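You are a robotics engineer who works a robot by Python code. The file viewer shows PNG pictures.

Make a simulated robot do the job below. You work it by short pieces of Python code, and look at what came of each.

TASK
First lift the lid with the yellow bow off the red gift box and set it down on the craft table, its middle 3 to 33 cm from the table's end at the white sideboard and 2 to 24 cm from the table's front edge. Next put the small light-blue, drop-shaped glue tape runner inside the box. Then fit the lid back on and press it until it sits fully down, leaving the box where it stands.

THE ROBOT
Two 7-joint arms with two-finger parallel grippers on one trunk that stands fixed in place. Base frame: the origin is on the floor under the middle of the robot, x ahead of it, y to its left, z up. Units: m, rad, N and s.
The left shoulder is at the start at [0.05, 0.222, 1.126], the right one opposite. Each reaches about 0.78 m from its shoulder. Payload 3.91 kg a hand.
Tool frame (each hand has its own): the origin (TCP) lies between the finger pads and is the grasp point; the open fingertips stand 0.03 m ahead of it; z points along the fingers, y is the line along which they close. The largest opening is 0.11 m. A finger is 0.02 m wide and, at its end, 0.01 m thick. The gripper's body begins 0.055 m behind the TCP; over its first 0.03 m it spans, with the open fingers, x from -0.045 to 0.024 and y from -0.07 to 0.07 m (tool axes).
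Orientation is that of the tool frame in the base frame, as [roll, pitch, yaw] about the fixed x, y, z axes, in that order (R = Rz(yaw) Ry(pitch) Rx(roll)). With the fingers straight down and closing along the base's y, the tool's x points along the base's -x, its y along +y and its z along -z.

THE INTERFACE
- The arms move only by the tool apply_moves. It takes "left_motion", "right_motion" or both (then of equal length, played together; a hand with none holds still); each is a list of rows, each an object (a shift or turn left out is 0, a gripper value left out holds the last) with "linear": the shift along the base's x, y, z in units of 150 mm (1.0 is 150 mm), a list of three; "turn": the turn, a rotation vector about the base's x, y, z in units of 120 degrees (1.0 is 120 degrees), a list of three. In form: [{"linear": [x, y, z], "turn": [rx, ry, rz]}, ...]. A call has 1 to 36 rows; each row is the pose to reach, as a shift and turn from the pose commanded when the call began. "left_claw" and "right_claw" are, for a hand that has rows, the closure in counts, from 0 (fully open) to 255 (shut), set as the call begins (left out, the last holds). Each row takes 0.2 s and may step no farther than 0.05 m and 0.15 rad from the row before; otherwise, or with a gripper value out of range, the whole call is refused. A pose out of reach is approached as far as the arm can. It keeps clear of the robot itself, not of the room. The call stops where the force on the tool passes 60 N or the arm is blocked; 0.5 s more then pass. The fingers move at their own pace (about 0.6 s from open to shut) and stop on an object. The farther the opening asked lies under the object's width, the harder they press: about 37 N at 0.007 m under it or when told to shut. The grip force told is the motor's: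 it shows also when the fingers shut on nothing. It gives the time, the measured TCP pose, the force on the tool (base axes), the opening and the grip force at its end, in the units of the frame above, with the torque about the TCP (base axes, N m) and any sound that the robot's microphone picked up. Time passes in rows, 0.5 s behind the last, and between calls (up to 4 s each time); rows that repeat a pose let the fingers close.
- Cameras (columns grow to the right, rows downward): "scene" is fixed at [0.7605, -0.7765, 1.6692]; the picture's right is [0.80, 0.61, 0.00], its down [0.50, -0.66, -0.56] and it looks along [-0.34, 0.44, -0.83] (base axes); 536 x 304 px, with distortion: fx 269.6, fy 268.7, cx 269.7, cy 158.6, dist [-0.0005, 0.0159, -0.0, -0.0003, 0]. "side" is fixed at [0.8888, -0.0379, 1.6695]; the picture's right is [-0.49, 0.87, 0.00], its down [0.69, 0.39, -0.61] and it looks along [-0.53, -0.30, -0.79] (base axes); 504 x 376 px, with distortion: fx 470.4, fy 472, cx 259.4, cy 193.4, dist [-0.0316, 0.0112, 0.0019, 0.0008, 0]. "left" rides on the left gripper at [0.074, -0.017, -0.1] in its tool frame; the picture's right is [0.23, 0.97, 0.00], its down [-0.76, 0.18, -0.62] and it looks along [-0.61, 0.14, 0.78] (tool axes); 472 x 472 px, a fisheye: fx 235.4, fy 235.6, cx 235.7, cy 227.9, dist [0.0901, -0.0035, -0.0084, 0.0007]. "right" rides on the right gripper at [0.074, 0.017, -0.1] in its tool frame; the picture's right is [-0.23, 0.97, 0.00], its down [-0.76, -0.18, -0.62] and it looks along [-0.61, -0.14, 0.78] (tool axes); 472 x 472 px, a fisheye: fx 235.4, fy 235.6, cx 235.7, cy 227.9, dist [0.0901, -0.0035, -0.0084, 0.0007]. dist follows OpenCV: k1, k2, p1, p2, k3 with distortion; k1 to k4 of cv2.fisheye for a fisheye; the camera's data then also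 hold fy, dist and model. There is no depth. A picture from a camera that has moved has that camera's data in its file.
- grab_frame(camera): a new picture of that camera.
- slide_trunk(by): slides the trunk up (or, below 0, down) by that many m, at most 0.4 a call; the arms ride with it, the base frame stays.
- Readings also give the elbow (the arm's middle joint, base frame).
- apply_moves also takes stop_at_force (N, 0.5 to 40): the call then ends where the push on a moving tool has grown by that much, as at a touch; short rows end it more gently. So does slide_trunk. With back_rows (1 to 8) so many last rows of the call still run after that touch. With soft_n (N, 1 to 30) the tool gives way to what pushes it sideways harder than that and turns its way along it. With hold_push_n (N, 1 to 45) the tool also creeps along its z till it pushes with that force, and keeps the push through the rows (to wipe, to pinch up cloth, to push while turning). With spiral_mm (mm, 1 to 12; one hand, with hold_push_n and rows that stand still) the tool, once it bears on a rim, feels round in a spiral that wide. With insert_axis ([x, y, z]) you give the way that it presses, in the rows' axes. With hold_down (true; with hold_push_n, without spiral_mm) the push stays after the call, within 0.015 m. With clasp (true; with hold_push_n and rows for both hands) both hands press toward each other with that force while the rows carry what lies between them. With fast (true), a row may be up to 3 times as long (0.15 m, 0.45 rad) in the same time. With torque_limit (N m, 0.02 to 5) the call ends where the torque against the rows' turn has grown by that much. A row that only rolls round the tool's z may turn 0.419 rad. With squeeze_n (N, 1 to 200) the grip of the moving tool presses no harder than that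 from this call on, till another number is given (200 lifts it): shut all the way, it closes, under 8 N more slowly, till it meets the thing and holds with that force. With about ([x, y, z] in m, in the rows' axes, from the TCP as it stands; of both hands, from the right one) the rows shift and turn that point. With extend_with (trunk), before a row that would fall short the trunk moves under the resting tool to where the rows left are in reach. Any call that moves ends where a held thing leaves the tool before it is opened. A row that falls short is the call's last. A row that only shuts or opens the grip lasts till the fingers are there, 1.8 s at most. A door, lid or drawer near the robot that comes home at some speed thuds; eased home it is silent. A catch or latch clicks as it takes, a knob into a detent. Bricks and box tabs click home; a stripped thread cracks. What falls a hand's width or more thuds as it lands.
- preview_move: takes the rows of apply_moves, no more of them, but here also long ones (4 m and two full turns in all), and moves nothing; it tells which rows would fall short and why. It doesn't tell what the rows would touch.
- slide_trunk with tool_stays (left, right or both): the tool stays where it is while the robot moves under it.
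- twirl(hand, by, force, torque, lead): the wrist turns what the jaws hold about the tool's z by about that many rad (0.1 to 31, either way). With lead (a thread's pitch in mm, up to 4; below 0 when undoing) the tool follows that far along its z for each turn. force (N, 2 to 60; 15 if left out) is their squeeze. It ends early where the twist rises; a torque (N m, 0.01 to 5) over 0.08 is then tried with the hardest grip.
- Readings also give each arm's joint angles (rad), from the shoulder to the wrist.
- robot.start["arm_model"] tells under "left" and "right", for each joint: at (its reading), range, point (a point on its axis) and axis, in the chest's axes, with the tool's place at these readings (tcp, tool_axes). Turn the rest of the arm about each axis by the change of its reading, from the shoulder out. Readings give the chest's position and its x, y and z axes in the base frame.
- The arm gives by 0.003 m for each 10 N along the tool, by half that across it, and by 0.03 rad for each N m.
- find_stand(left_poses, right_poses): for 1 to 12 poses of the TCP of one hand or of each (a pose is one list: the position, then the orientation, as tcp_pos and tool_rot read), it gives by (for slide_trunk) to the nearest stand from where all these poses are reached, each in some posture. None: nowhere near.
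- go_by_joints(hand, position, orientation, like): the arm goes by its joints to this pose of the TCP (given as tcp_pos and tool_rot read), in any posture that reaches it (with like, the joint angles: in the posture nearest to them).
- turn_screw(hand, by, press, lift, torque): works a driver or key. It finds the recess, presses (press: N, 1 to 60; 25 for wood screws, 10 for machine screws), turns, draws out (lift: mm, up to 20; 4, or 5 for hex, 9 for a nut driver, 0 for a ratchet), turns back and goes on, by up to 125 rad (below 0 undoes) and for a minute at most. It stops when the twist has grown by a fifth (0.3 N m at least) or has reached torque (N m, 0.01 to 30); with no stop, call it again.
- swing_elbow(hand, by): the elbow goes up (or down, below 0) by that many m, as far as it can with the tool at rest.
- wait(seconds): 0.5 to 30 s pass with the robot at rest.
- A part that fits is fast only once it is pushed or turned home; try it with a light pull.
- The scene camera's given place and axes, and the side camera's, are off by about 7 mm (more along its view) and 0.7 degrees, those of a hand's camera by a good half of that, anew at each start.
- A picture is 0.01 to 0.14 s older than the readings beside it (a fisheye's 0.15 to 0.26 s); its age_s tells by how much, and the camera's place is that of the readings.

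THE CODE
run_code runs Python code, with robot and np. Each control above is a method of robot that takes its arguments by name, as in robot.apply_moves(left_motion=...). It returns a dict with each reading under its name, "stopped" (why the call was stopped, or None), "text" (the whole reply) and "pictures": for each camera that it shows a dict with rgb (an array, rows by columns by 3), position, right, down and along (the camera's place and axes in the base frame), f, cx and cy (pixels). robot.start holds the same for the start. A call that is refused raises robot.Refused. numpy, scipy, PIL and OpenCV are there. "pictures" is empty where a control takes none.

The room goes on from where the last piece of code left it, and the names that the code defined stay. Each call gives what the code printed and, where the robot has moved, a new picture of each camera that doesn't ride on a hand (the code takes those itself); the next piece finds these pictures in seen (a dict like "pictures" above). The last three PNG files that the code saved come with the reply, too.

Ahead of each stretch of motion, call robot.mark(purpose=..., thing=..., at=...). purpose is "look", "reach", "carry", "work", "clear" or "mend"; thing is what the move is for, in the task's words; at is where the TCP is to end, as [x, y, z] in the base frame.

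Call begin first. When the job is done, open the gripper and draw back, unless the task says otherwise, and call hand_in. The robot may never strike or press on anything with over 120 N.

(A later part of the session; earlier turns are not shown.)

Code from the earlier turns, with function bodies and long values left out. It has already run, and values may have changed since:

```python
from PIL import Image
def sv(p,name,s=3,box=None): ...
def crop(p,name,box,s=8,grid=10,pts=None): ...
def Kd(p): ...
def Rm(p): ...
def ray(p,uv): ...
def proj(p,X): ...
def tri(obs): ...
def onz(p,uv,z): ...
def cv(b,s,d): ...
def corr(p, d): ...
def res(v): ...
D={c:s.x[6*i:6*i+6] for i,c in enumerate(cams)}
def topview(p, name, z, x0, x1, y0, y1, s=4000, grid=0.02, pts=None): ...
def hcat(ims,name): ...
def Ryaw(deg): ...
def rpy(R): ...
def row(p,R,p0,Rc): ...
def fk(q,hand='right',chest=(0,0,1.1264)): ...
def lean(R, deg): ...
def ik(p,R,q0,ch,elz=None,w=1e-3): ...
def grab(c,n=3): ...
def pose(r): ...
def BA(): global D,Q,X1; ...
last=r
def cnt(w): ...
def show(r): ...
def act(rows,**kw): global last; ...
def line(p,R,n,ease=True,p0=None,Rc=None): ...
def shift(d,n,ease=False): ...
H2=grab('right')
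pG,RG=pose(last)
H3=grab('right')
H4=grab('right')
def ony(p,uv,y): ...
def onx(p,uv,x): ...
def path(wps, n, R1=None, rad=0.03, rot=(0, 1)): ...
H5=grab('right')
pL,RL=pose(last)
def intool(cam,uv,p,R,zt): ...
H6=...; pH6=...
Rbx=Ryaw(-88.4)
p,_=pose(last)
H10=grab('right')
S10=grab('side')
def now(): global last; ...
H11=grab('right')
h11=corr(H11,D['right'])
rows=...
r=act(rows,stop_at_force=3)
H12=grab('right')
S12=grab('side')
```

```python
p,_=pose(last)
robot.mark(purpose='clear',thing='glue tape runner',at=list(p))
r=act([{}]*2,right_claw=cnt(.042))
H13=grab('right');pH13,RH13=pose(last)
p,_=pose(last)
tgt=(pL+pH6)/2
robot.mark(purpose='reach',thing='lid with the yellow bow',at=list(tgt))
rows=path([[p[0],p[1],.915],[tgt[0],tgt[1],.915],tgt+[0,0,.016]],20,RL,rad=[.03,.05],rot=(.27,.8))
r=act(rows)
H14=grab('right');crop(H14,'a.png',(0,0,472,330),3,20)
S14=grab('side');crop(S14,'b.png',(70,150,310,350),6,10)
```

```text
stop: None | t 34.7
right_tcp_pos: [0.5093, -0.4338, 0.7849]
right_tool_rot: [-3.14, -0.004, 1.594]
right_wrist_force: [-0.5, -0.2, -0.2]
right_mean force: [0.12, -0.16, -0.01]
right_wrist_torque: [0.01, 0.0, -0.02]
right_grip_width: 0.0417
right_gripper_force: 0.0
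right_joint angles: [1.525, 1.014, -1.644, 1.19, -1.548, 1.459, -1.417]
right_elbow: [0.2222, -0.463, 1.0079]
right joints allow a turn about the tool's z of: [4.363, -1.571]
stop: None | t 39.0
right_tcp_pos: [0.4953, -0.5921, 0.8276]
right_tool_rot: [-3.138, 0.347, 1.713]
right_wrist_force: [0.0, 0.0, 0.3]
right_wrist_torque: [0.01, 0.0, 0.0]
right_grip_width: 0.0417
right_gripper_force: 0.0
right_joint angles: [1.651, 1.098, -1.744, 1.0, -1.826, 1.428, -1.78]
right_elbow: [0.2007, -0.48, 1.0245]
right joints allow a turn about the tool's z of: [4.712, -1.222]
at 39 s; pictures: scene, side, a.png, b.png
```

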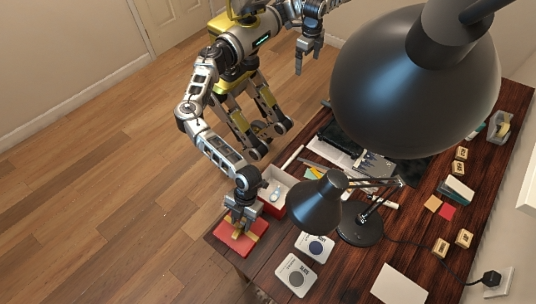

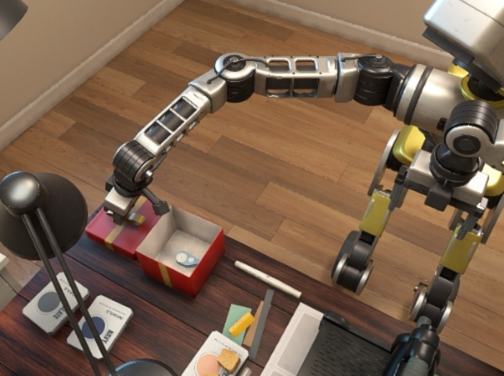

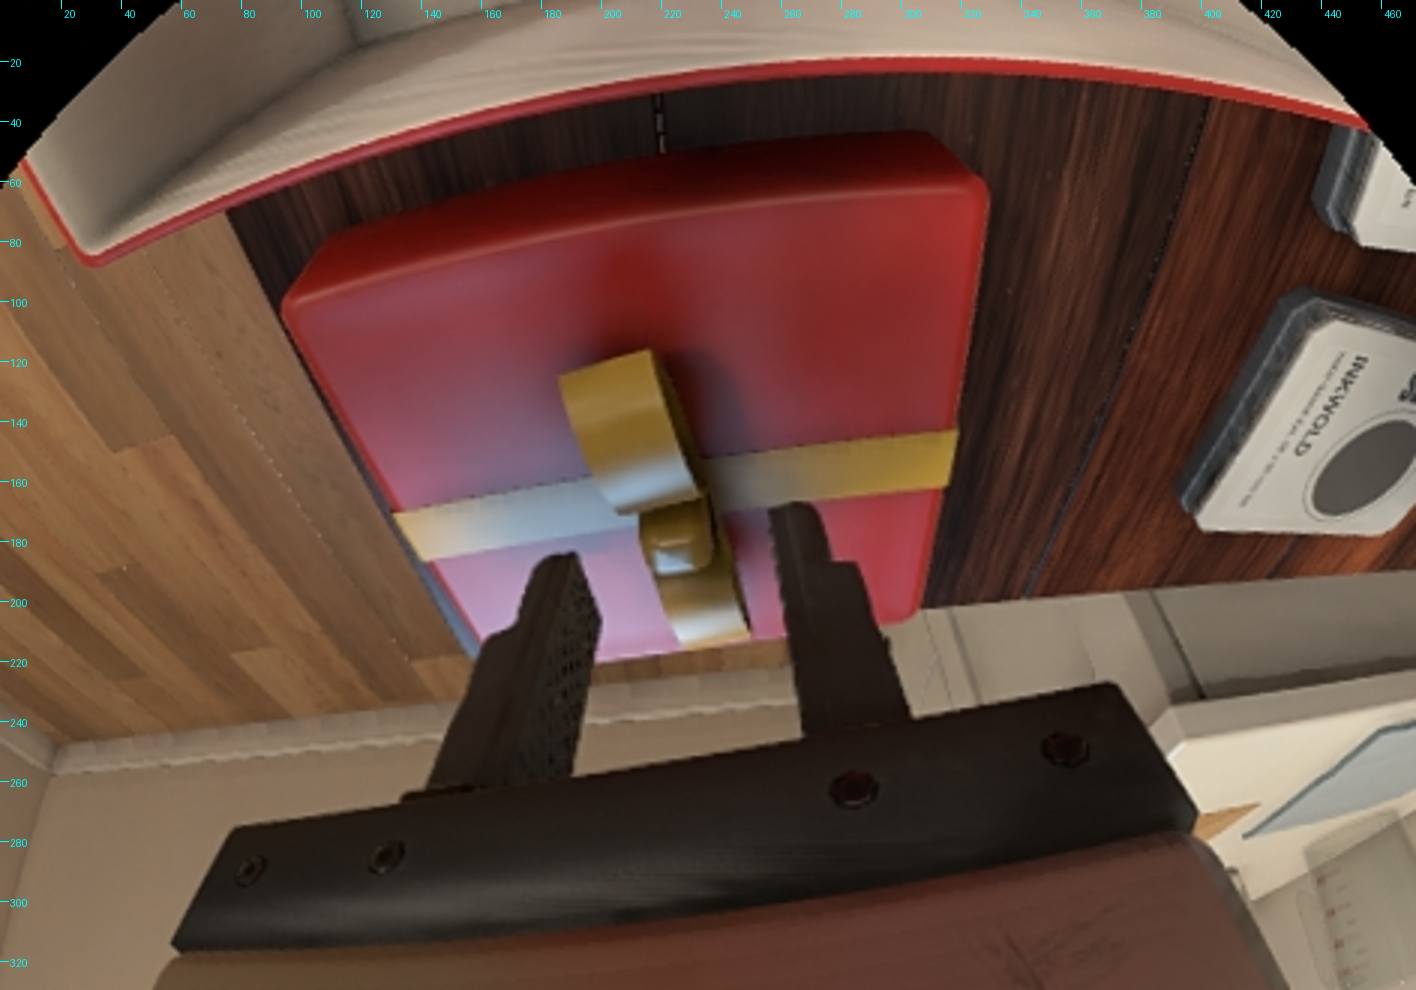

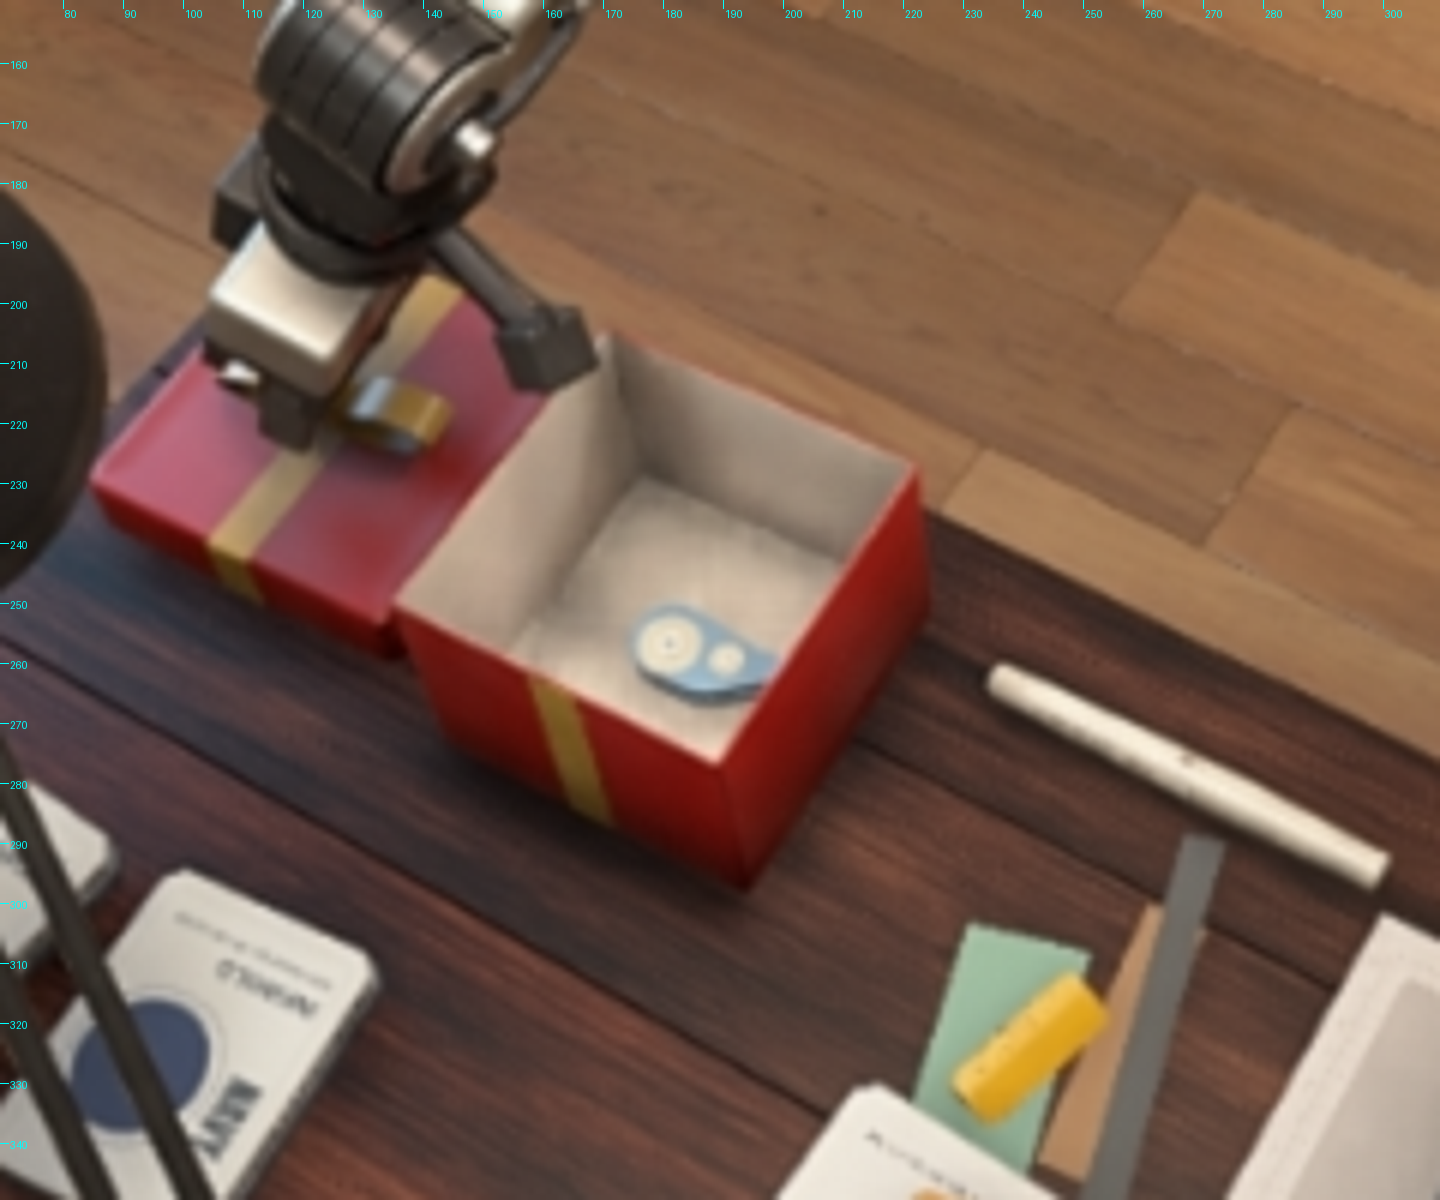

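```python
r=act(shift([0,0,-.0133],4,True),stop_at_force=5)
if not r['stopped']:
    r=act([{}]*3,right_claw=255,squeeze_n=35)
H15=grab('right');pH15,RH15=pose(last)
crop(H15,'a.png',(60,0,380,260),3,20)
Image.fromarray(np.dstack([H4['rgb'][...,0],H15['rgb'][...,0],H15['rgb'][...,0]])).crop((60,0,380,260)).resize((1280,1040),Image.BICUBIC).save('b.png')
```

```text
stop: None | t 40.1
right_tcp_pos: [0.4952, -0.59, 0.8153]
right_tool_rot: [-3.138, 0.347, 1.713]
right_wrist_force: [-0.5, 0.2, 0.3]
right_wrist_torque: [-0.05, 0.02, 0.01]
right_grip_width: 0.0417
right_gripper_force: 0.0
right_joint angles: [1.621, 1.1, -1.745, 1.007, -1.824, 1.4, -1.766]
right_elbow: [0.204, -0.4789, 1.0178]
right joints allow a turn about the tool's z of: [4.712, -1.222]
stop: None | t 41.1
right_tcp_pos: [0.4952, -0.5899, 0.8152]
right_tool_rot: [-3.14, 0.347, 1.713]
right_wrist_force: [-0.1, -0.1, 0.1]
right_mean force: [0.08, -0.28, 0.0]
right_wrist_torque: [0.01, 0.01, 0.0]
right_grip_width: 0.0164
right_gripper_force: 36.6
right_joint angles: [1.621, 1.1, -1.745, 1.007, -1.824, 1.398, -1.766]
right_elbow: [0.204, -0.4789, 1.0178]
right joints allow a turn about the tool's z of: [4.712, -1.222]
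at 41 s; pictures: scene, side, a.png, b.png
```

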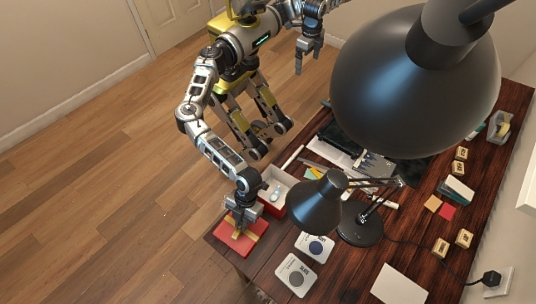

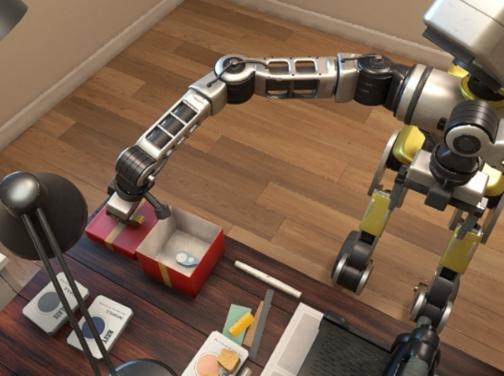

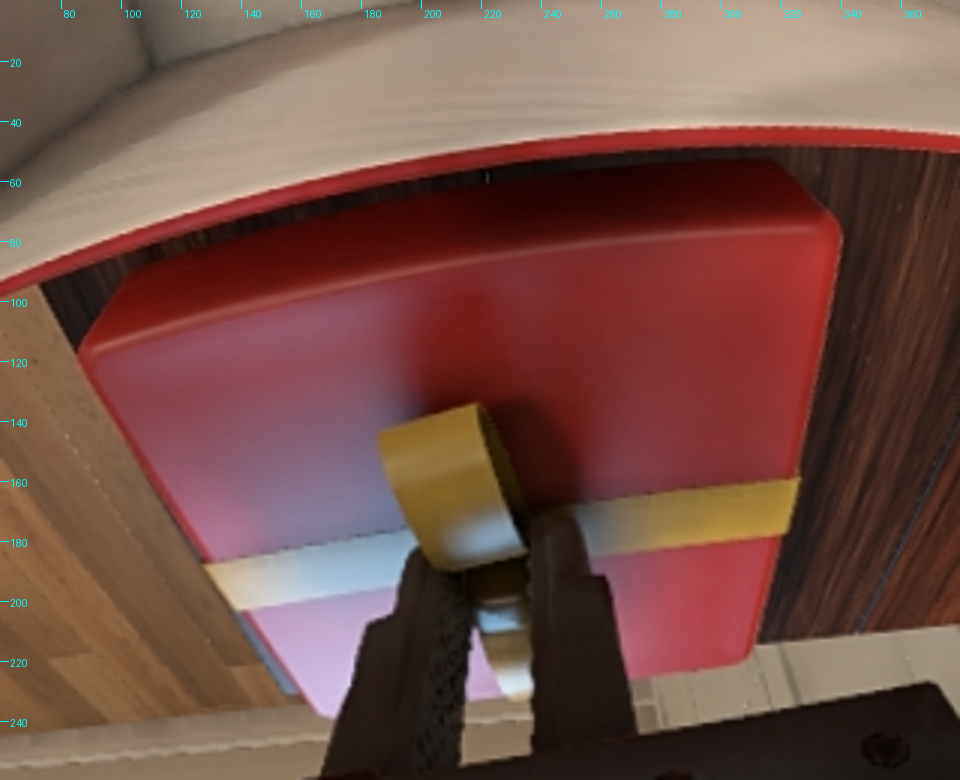

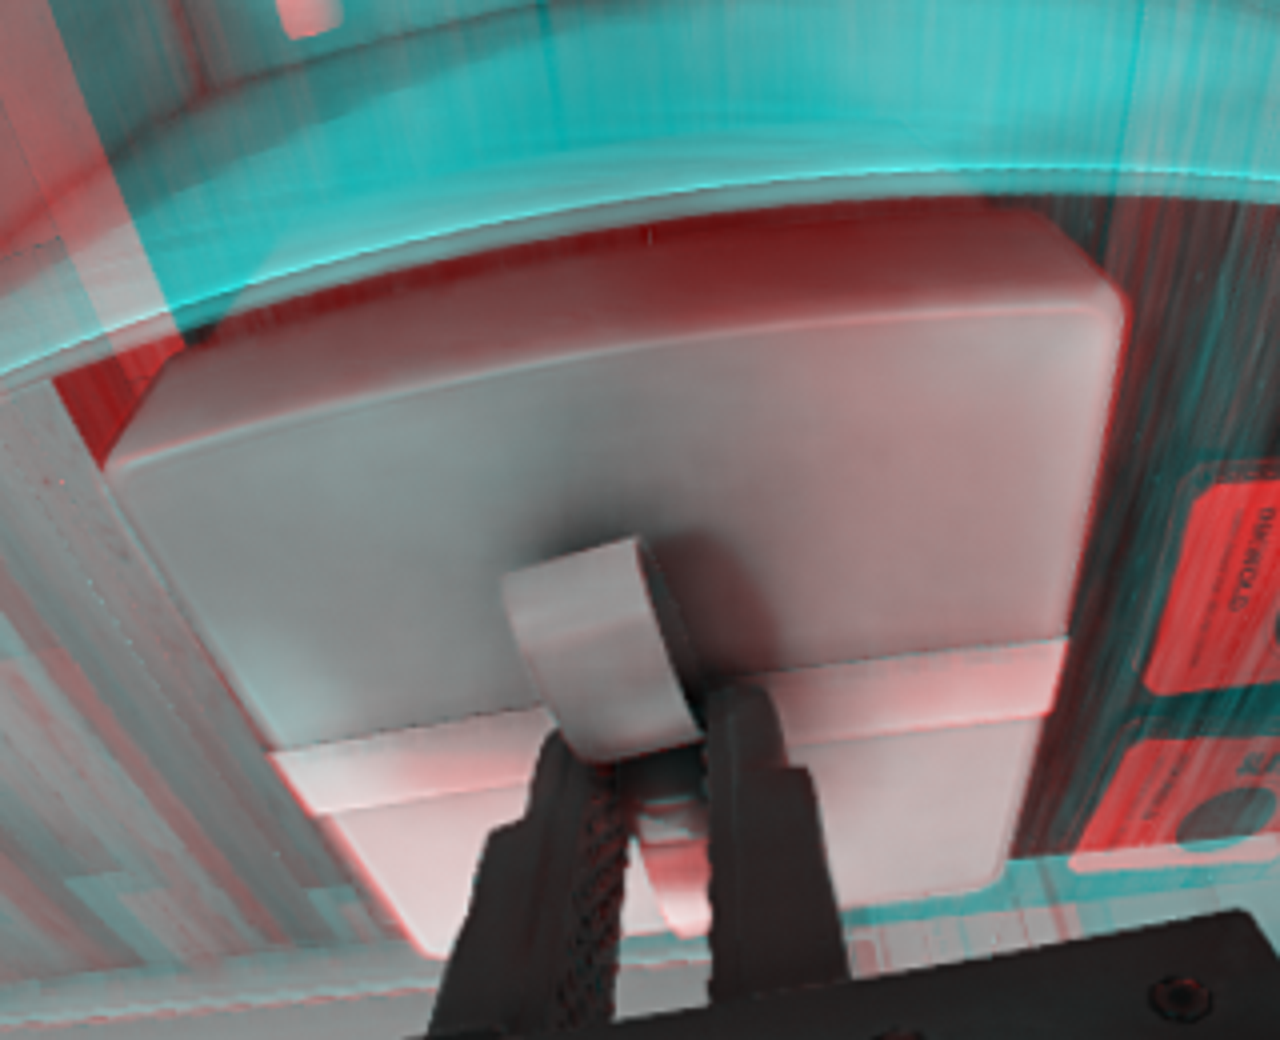

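```python
seat=np.array([.5095,-.4195,.8862])
robot.mark(purpose='carry',thing='lid with the yellow bow',at=list(seat))
p,_=pose(last)
rows=path([[p[0],p[1],.946],[seat[0],seat[1],.946],[seat[0],seat[1],.923]],19,RG,rad=[.035,.021])
r=act(rows+[rows[-1]])
H16=grab('right');pH16,RH16=pose(last);crop(H16,'a.png',(60,0,380,260),4,20)
S16=grab('side',6);crop(S16,'b.png',(115,180,245,310),10,10)
C16=grab('scene',6);crop(C16,'c.png',(230,150,310,230),14,10)
L16=grab('left',4)
```

```text
stop: stopped in row 8 (right hand): the held thing left the tool; the commanded pose is now the measured one | t 43.1
right_tcp_pos: [0.4955, -0.5814, 0.9361]
right_tool_rot: [-3.14, 0.345, 1.715]
right_wrist_force: [-0.8, -1.0, -0.6]
right_wrist_torque: [-0.02, 0.01, 0.04]
right_grip_width: 0.0
right_gripper_force: 28.6
right_joint angles: [1.857, 1.059, -1.679, 0.97, -1.874, 1.676, -1.859]
right_elbow: [0.207, -0.4704, 1.0589]
right joints allow a turn about the tool's z of: [4.887, -1.047]
stopped in row 8 (right hand): the held thing left the tool; the commanded pose is now the measured one
at 43 s; pictures: scene, side, a.png, b.png, c.png
```

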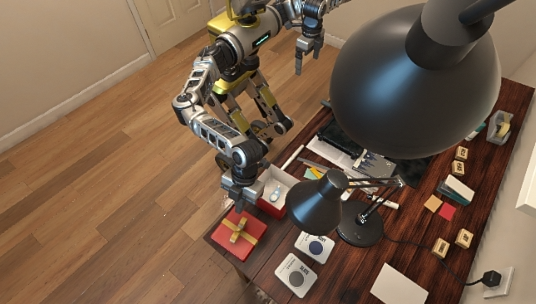

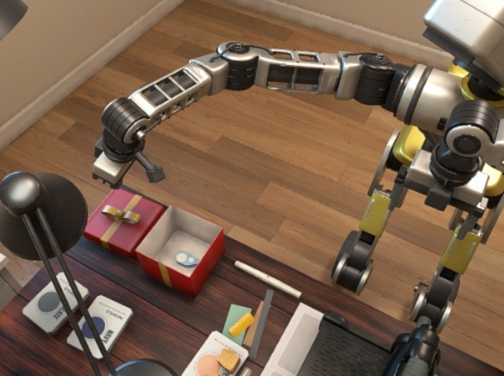

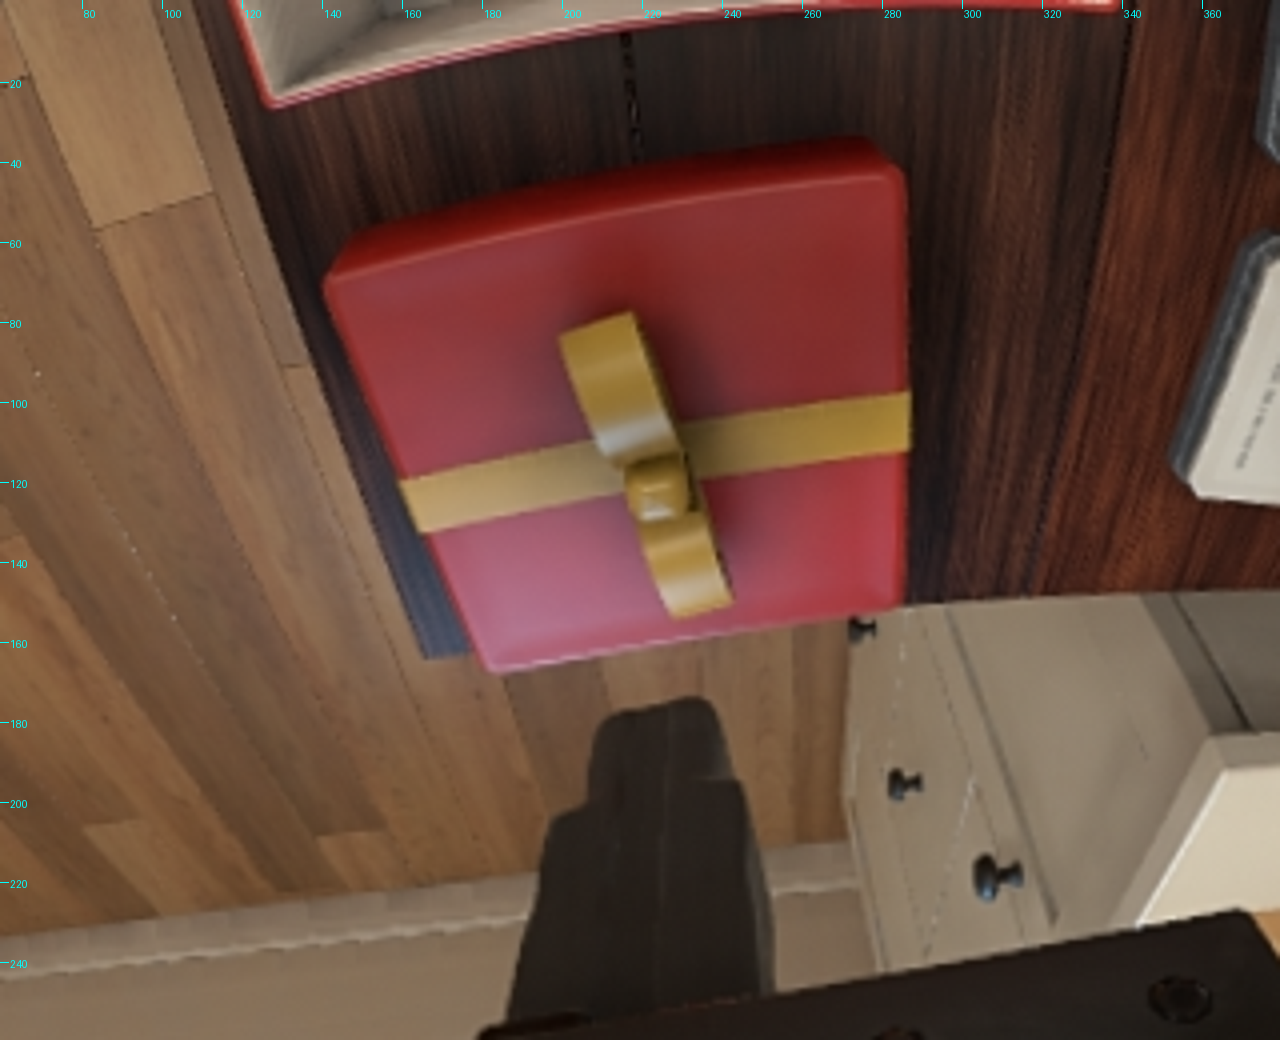

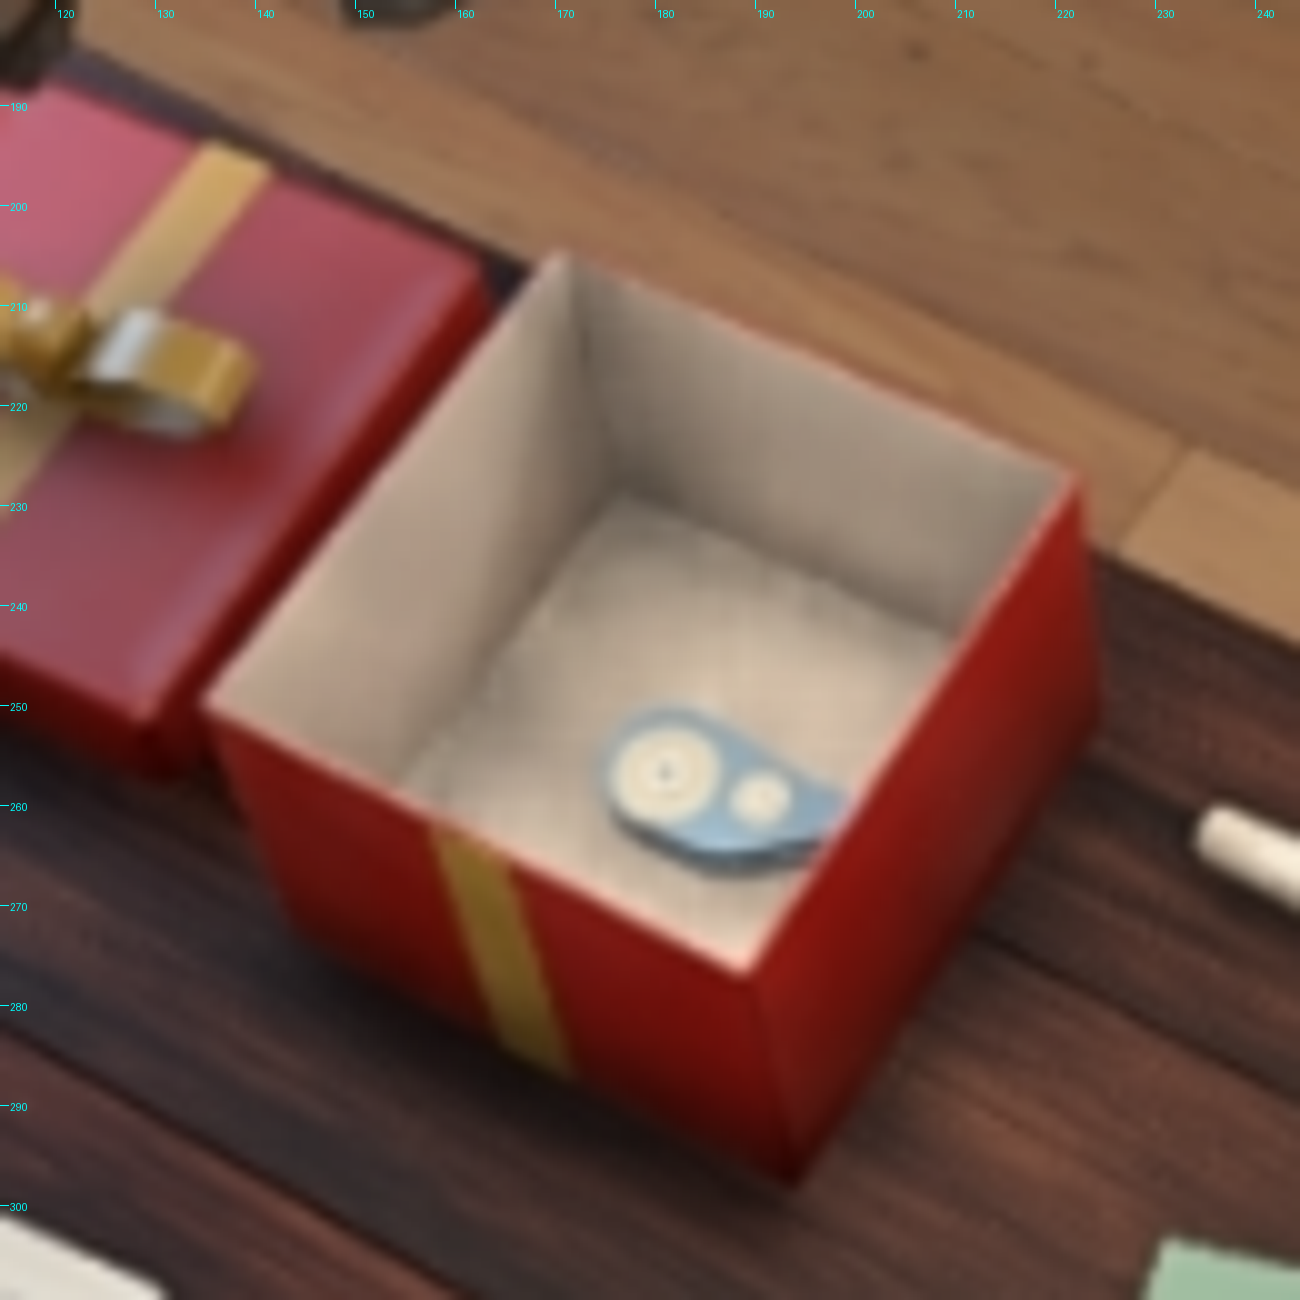

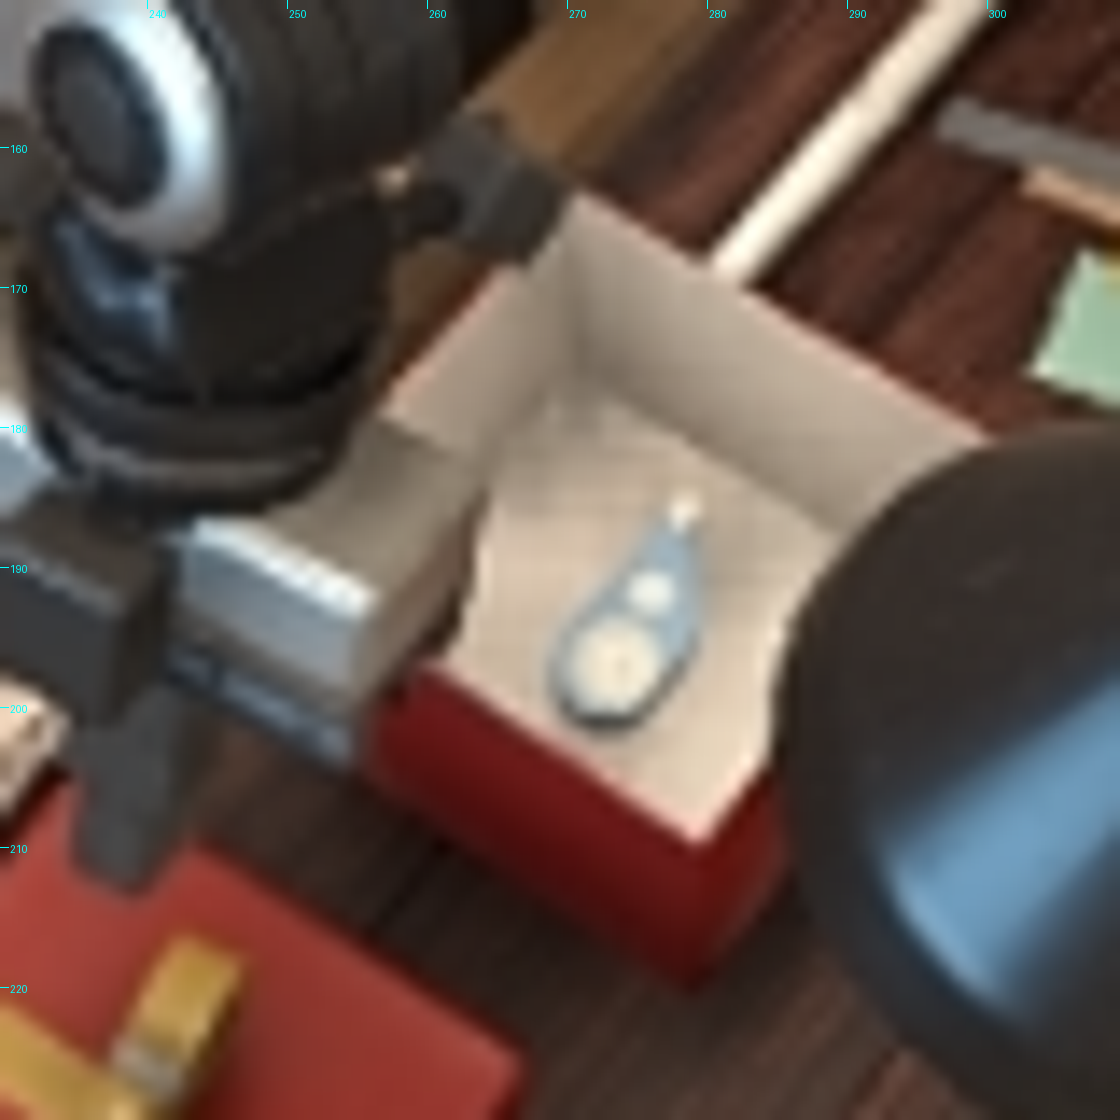

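```python
H17=grab('right');S17=grab('side',6);C17=grab('scene',6)
h17=corr(H17,D['right']);s17=corr(S17,D['side']);c17=corr(C17,D['scene'])
zl=.778
hcat([topview(c,None,zl,.41,.59,-.70,-.52,4000) for c in (h17,corr(H6,D['right']))],'a.png')
hcat([topview(c,None,zl,.41,.59,-.70,-.52,3000) for c in (s17,corr(S10,D['side']),c17)],'b.png')
ims=[]
for H in (H2,H3,H5,H6,H15):
    ims.append(Image.fromarray(H['rgb']).crop((185,150,265,245)).resize((400,475),Image.BICUBIC))
hcat(ims,'c.png')
```

```text
at 43 s; pictures: a.png, b.png, c.png
```

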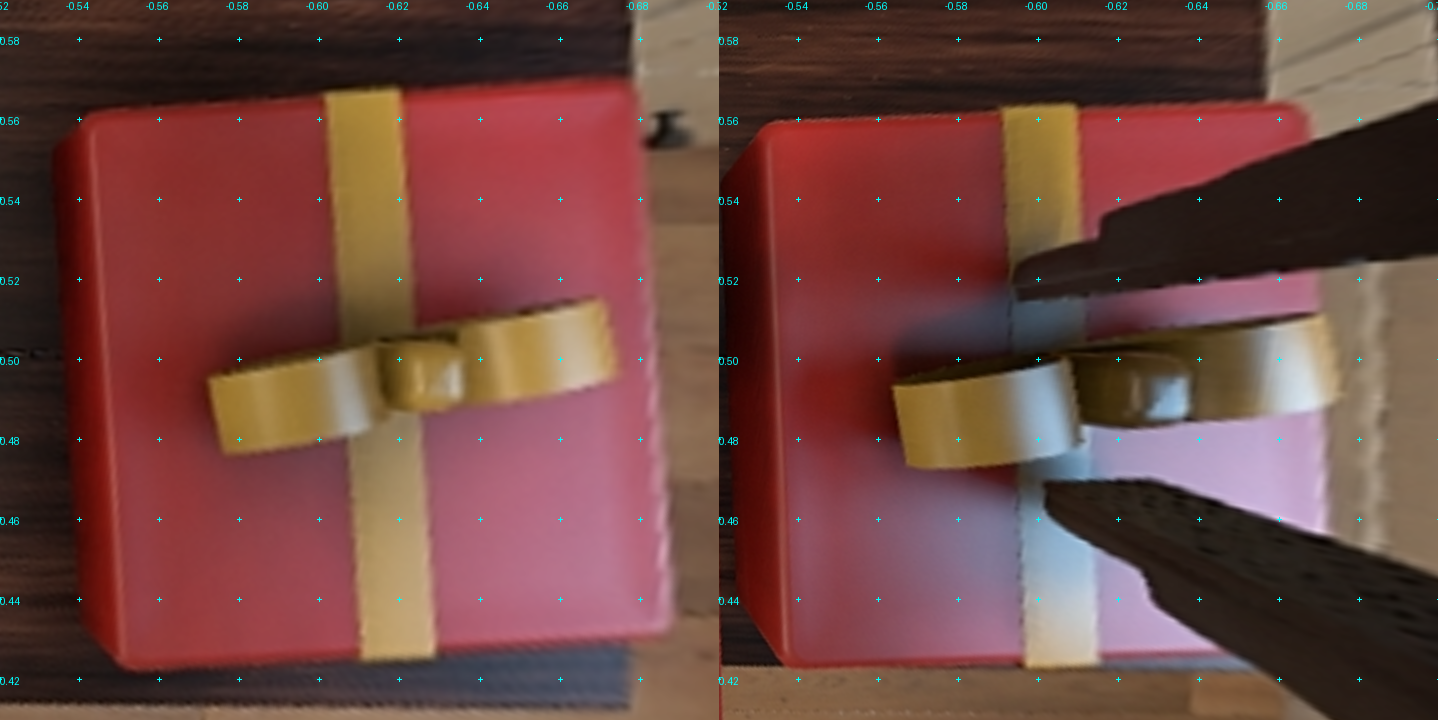

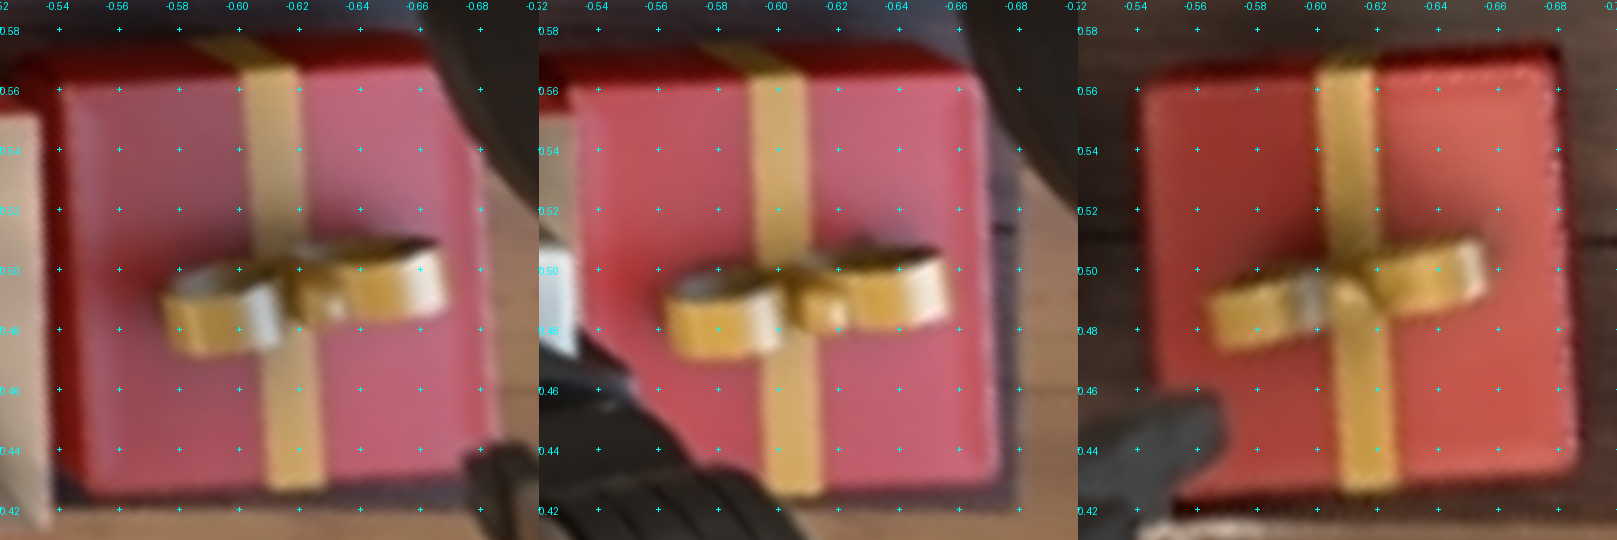

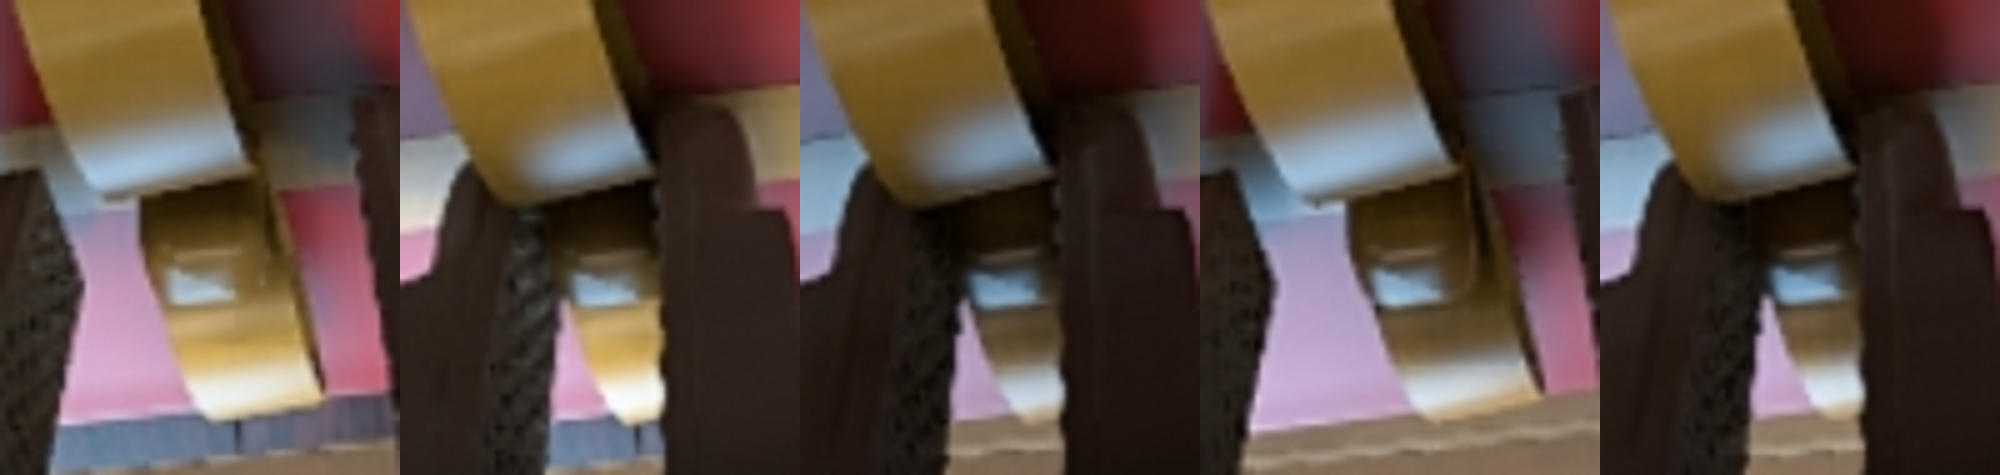

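```python
Rg2=lean(Ryaw(-79.6),-20)
G2=np.array([.4992,-.6182,.7818])-Rg2[:,2]*.03;print(G2)
p,Rc=pose(last)
rows=path([G2+[0,0,.05],G2+[0,0,.014]],9,Rg2,rad=[.025],rot=(0,.6))
pv=robot.preview_move(right_motion=rows+[row(G2+[0,0,-.003],Rg2,p,Rc),row(G2+[0,0,.12],Rg2,p,Rc)])['text'];print(pv)
if pv.startswith('every'):
    robot.mark(purpose='mend',thing='lid with the yellow bow',at=list(G2))
    r=act(rows,right_claw=cnt(.042))
    p,_=pose(last);d=G2-p;d[2]=max(d[2],-.0155)
    r=act(shift(d,7,True),stop_at_force=3)
    H18=grab('right');crop(H18,'a.png',(60,0,380,260),4,20)
    hcat([Image.fromarray(H['rgb']).crop((175,150,275,255)).resize((500,525),Image.BICUBIC) for H in (H2,H6,H18)],'c.png')
```

```text
[ 0.4973 -0.6081  0.81  ]
every row is in reach
stop: None | t 45.4
right_tcp_pos: [0.4975, -0.6088, 0.8247]
right_tool_rot: [-3.141, 0.355, 1.753]
right_wrist_force: [-0.2, 0.8, 0.5]
right_wrist_torque: [-0.01, -0.01, -0.02]
right_grip_width: 0.0422
right_gripper_force: 0.0
right_joint angles: [1.611, 1.089, -1.696, 0.927, -1.838, 1.395, -1.878]
right_elbow: [0.2078, -0.4781, 1.0201]
right joints allow a turn about the tool's z of: [4.887, -1.047]
stop: None | t 47.0
right_tcp_pos: [0.4959, -0.6091, 0.8122]
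right_tool_rot: [3.14, 0.355, 1.753]
right_wrist_force: [0.1, 0.9, 3.3]
right_wrist_torque: [0.04, 0.02, 0.02]
right_grip_width: 0.042
right_gripper_force: 0.0
right_joint angles: [1.58, 1.093, -1.698, 0.932, -1.834, 1.361, -1.868]
right_elbow: [0.2018, -0.4797, 1.0138]
right joints allow a turn about the tool's z of: [4.887, -1.047]
at 47 s; pictures: scene, side, a.png, c.png
```

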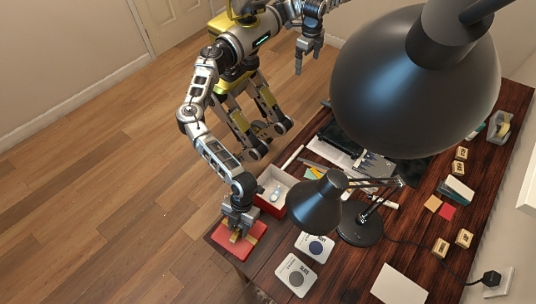

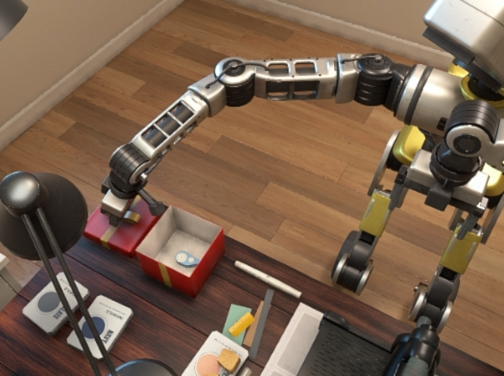

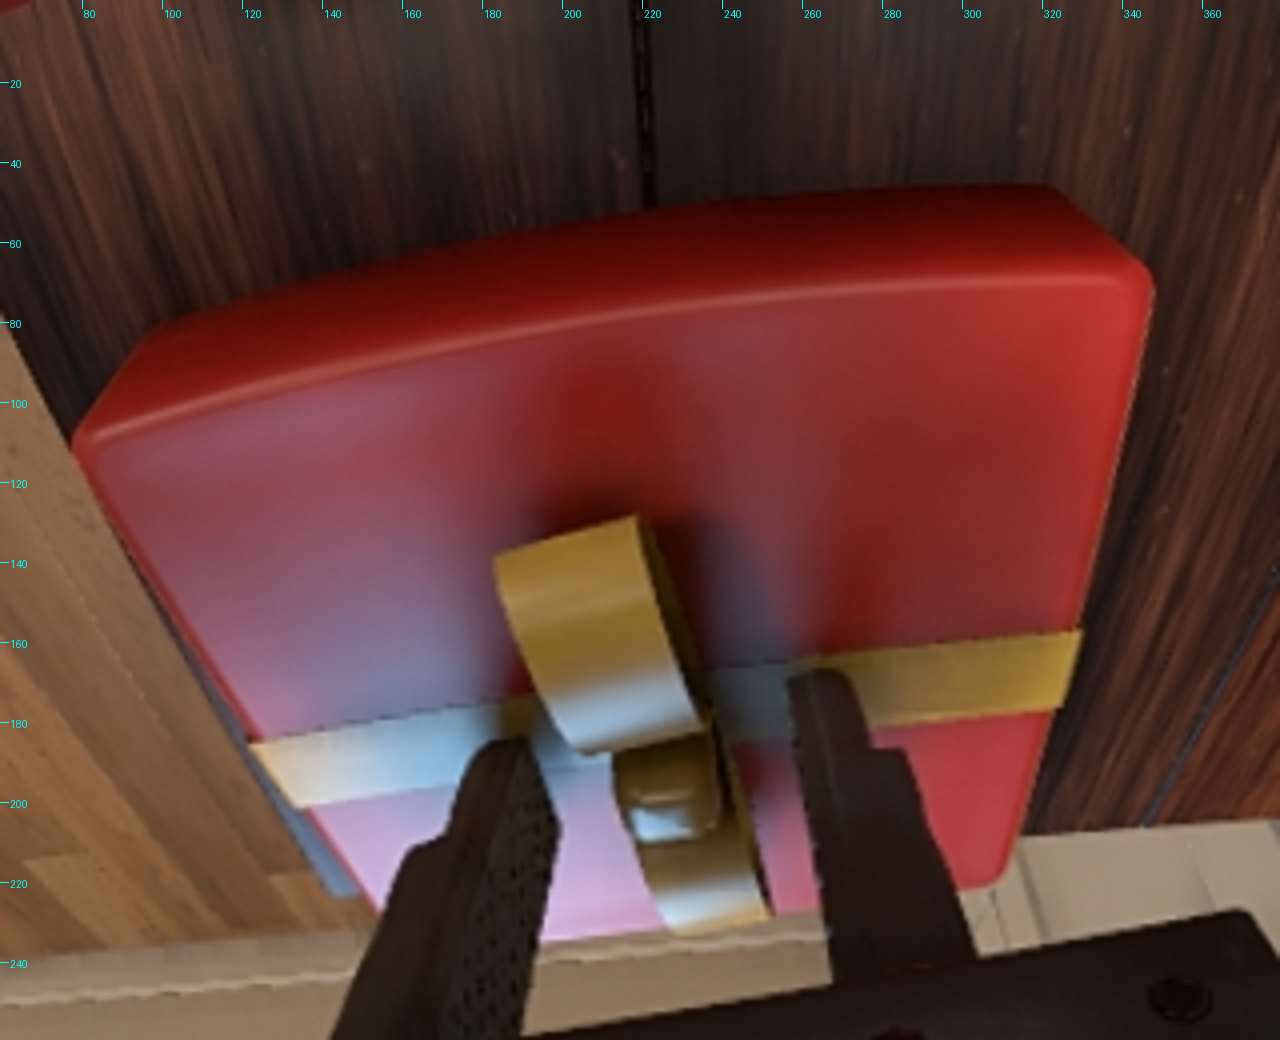

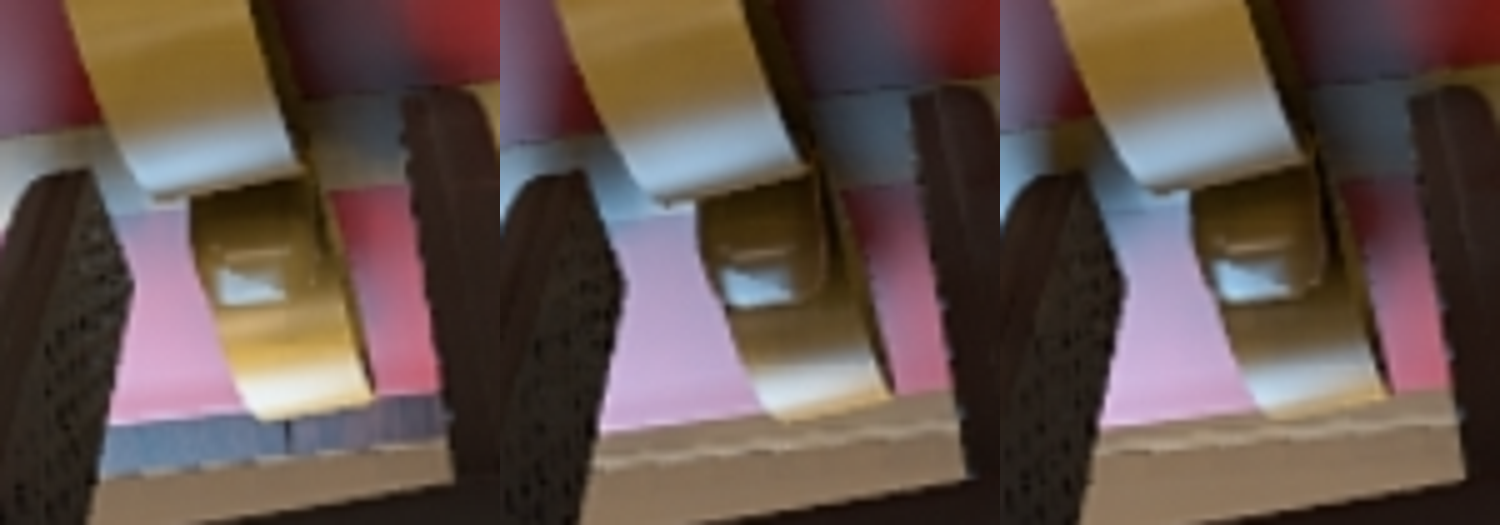

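```python
r=act([{'linear':[0,0,.0012/.15]}]*4,right_claw=255,squeeze_n=35)
H19=grab('right');pH19,RH19=pose(last)
robot.mark(purpose='carry',thing='lid with the yellow bow',at=[.5095,-.425,.884])
r=act(shift([0,0,.012],4,True))
H20=grab('right');pH20,RH20=pose(last)
hcat([Image.fromarray(H['rgb']).crop((175,150,275,255)).resize((500,525),Image.BICUBIC) for H in (H15,H19,H20)],'c.png')
Image.fromarray(np.dstack([H19['rgb'][...,0],H20['rgb'][...,0],H20['rgb'][...,0]])).crop((60,0,380,260)).resize((1280,1040),Image.BICUBIC).save('b.png')
```

```text
stop: None | t 47.8
right_tcp_pos: [0.4959, -0.6088, 0.8127]
right_tool_rot: [-3.141, 0.355, 1.753]
right_wrist_force: [-1.0, 0.1, 0.5]
right_mean force: [0.06, 0.07, 0.83]
right_wrist_torque: [0.03, -0.03, -0.01]
right_grip_width: 0.0169
right_gripper_force: 37.1
right_joint angles: [1.581, 1.093, -1.698, 0.932, -1.836, 1.365, -1.866]
right_elbow: [0.2018, -0.4797, 1.0138]
right joints allow a turn about the tool's z of: [4.887, -1.047]
stop: None | t 48.9
right_tcp_pos: [0.4968, -0.6084, 0.8239]
right_tool_rot: [3.14, 0.355, 1.753]
right_wrist_force: [0.2, 0.4, -0.5]
right_wrist_torque: [0.03, 0.01, -0.02]
right_grip_width: 0.0169
right_gripper_force: 36.9
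right_joint angles: [1.606, 1.093, -1.693, 0.935, -1.841, 1.395, -1.873]
right_elbow: [0.2045, -0.4802, 1.0145]
right joints allow a turn about the tool's z of: [4.887, -1.047]
at 49 s; pictures: scene, side, c.png, b.png
```

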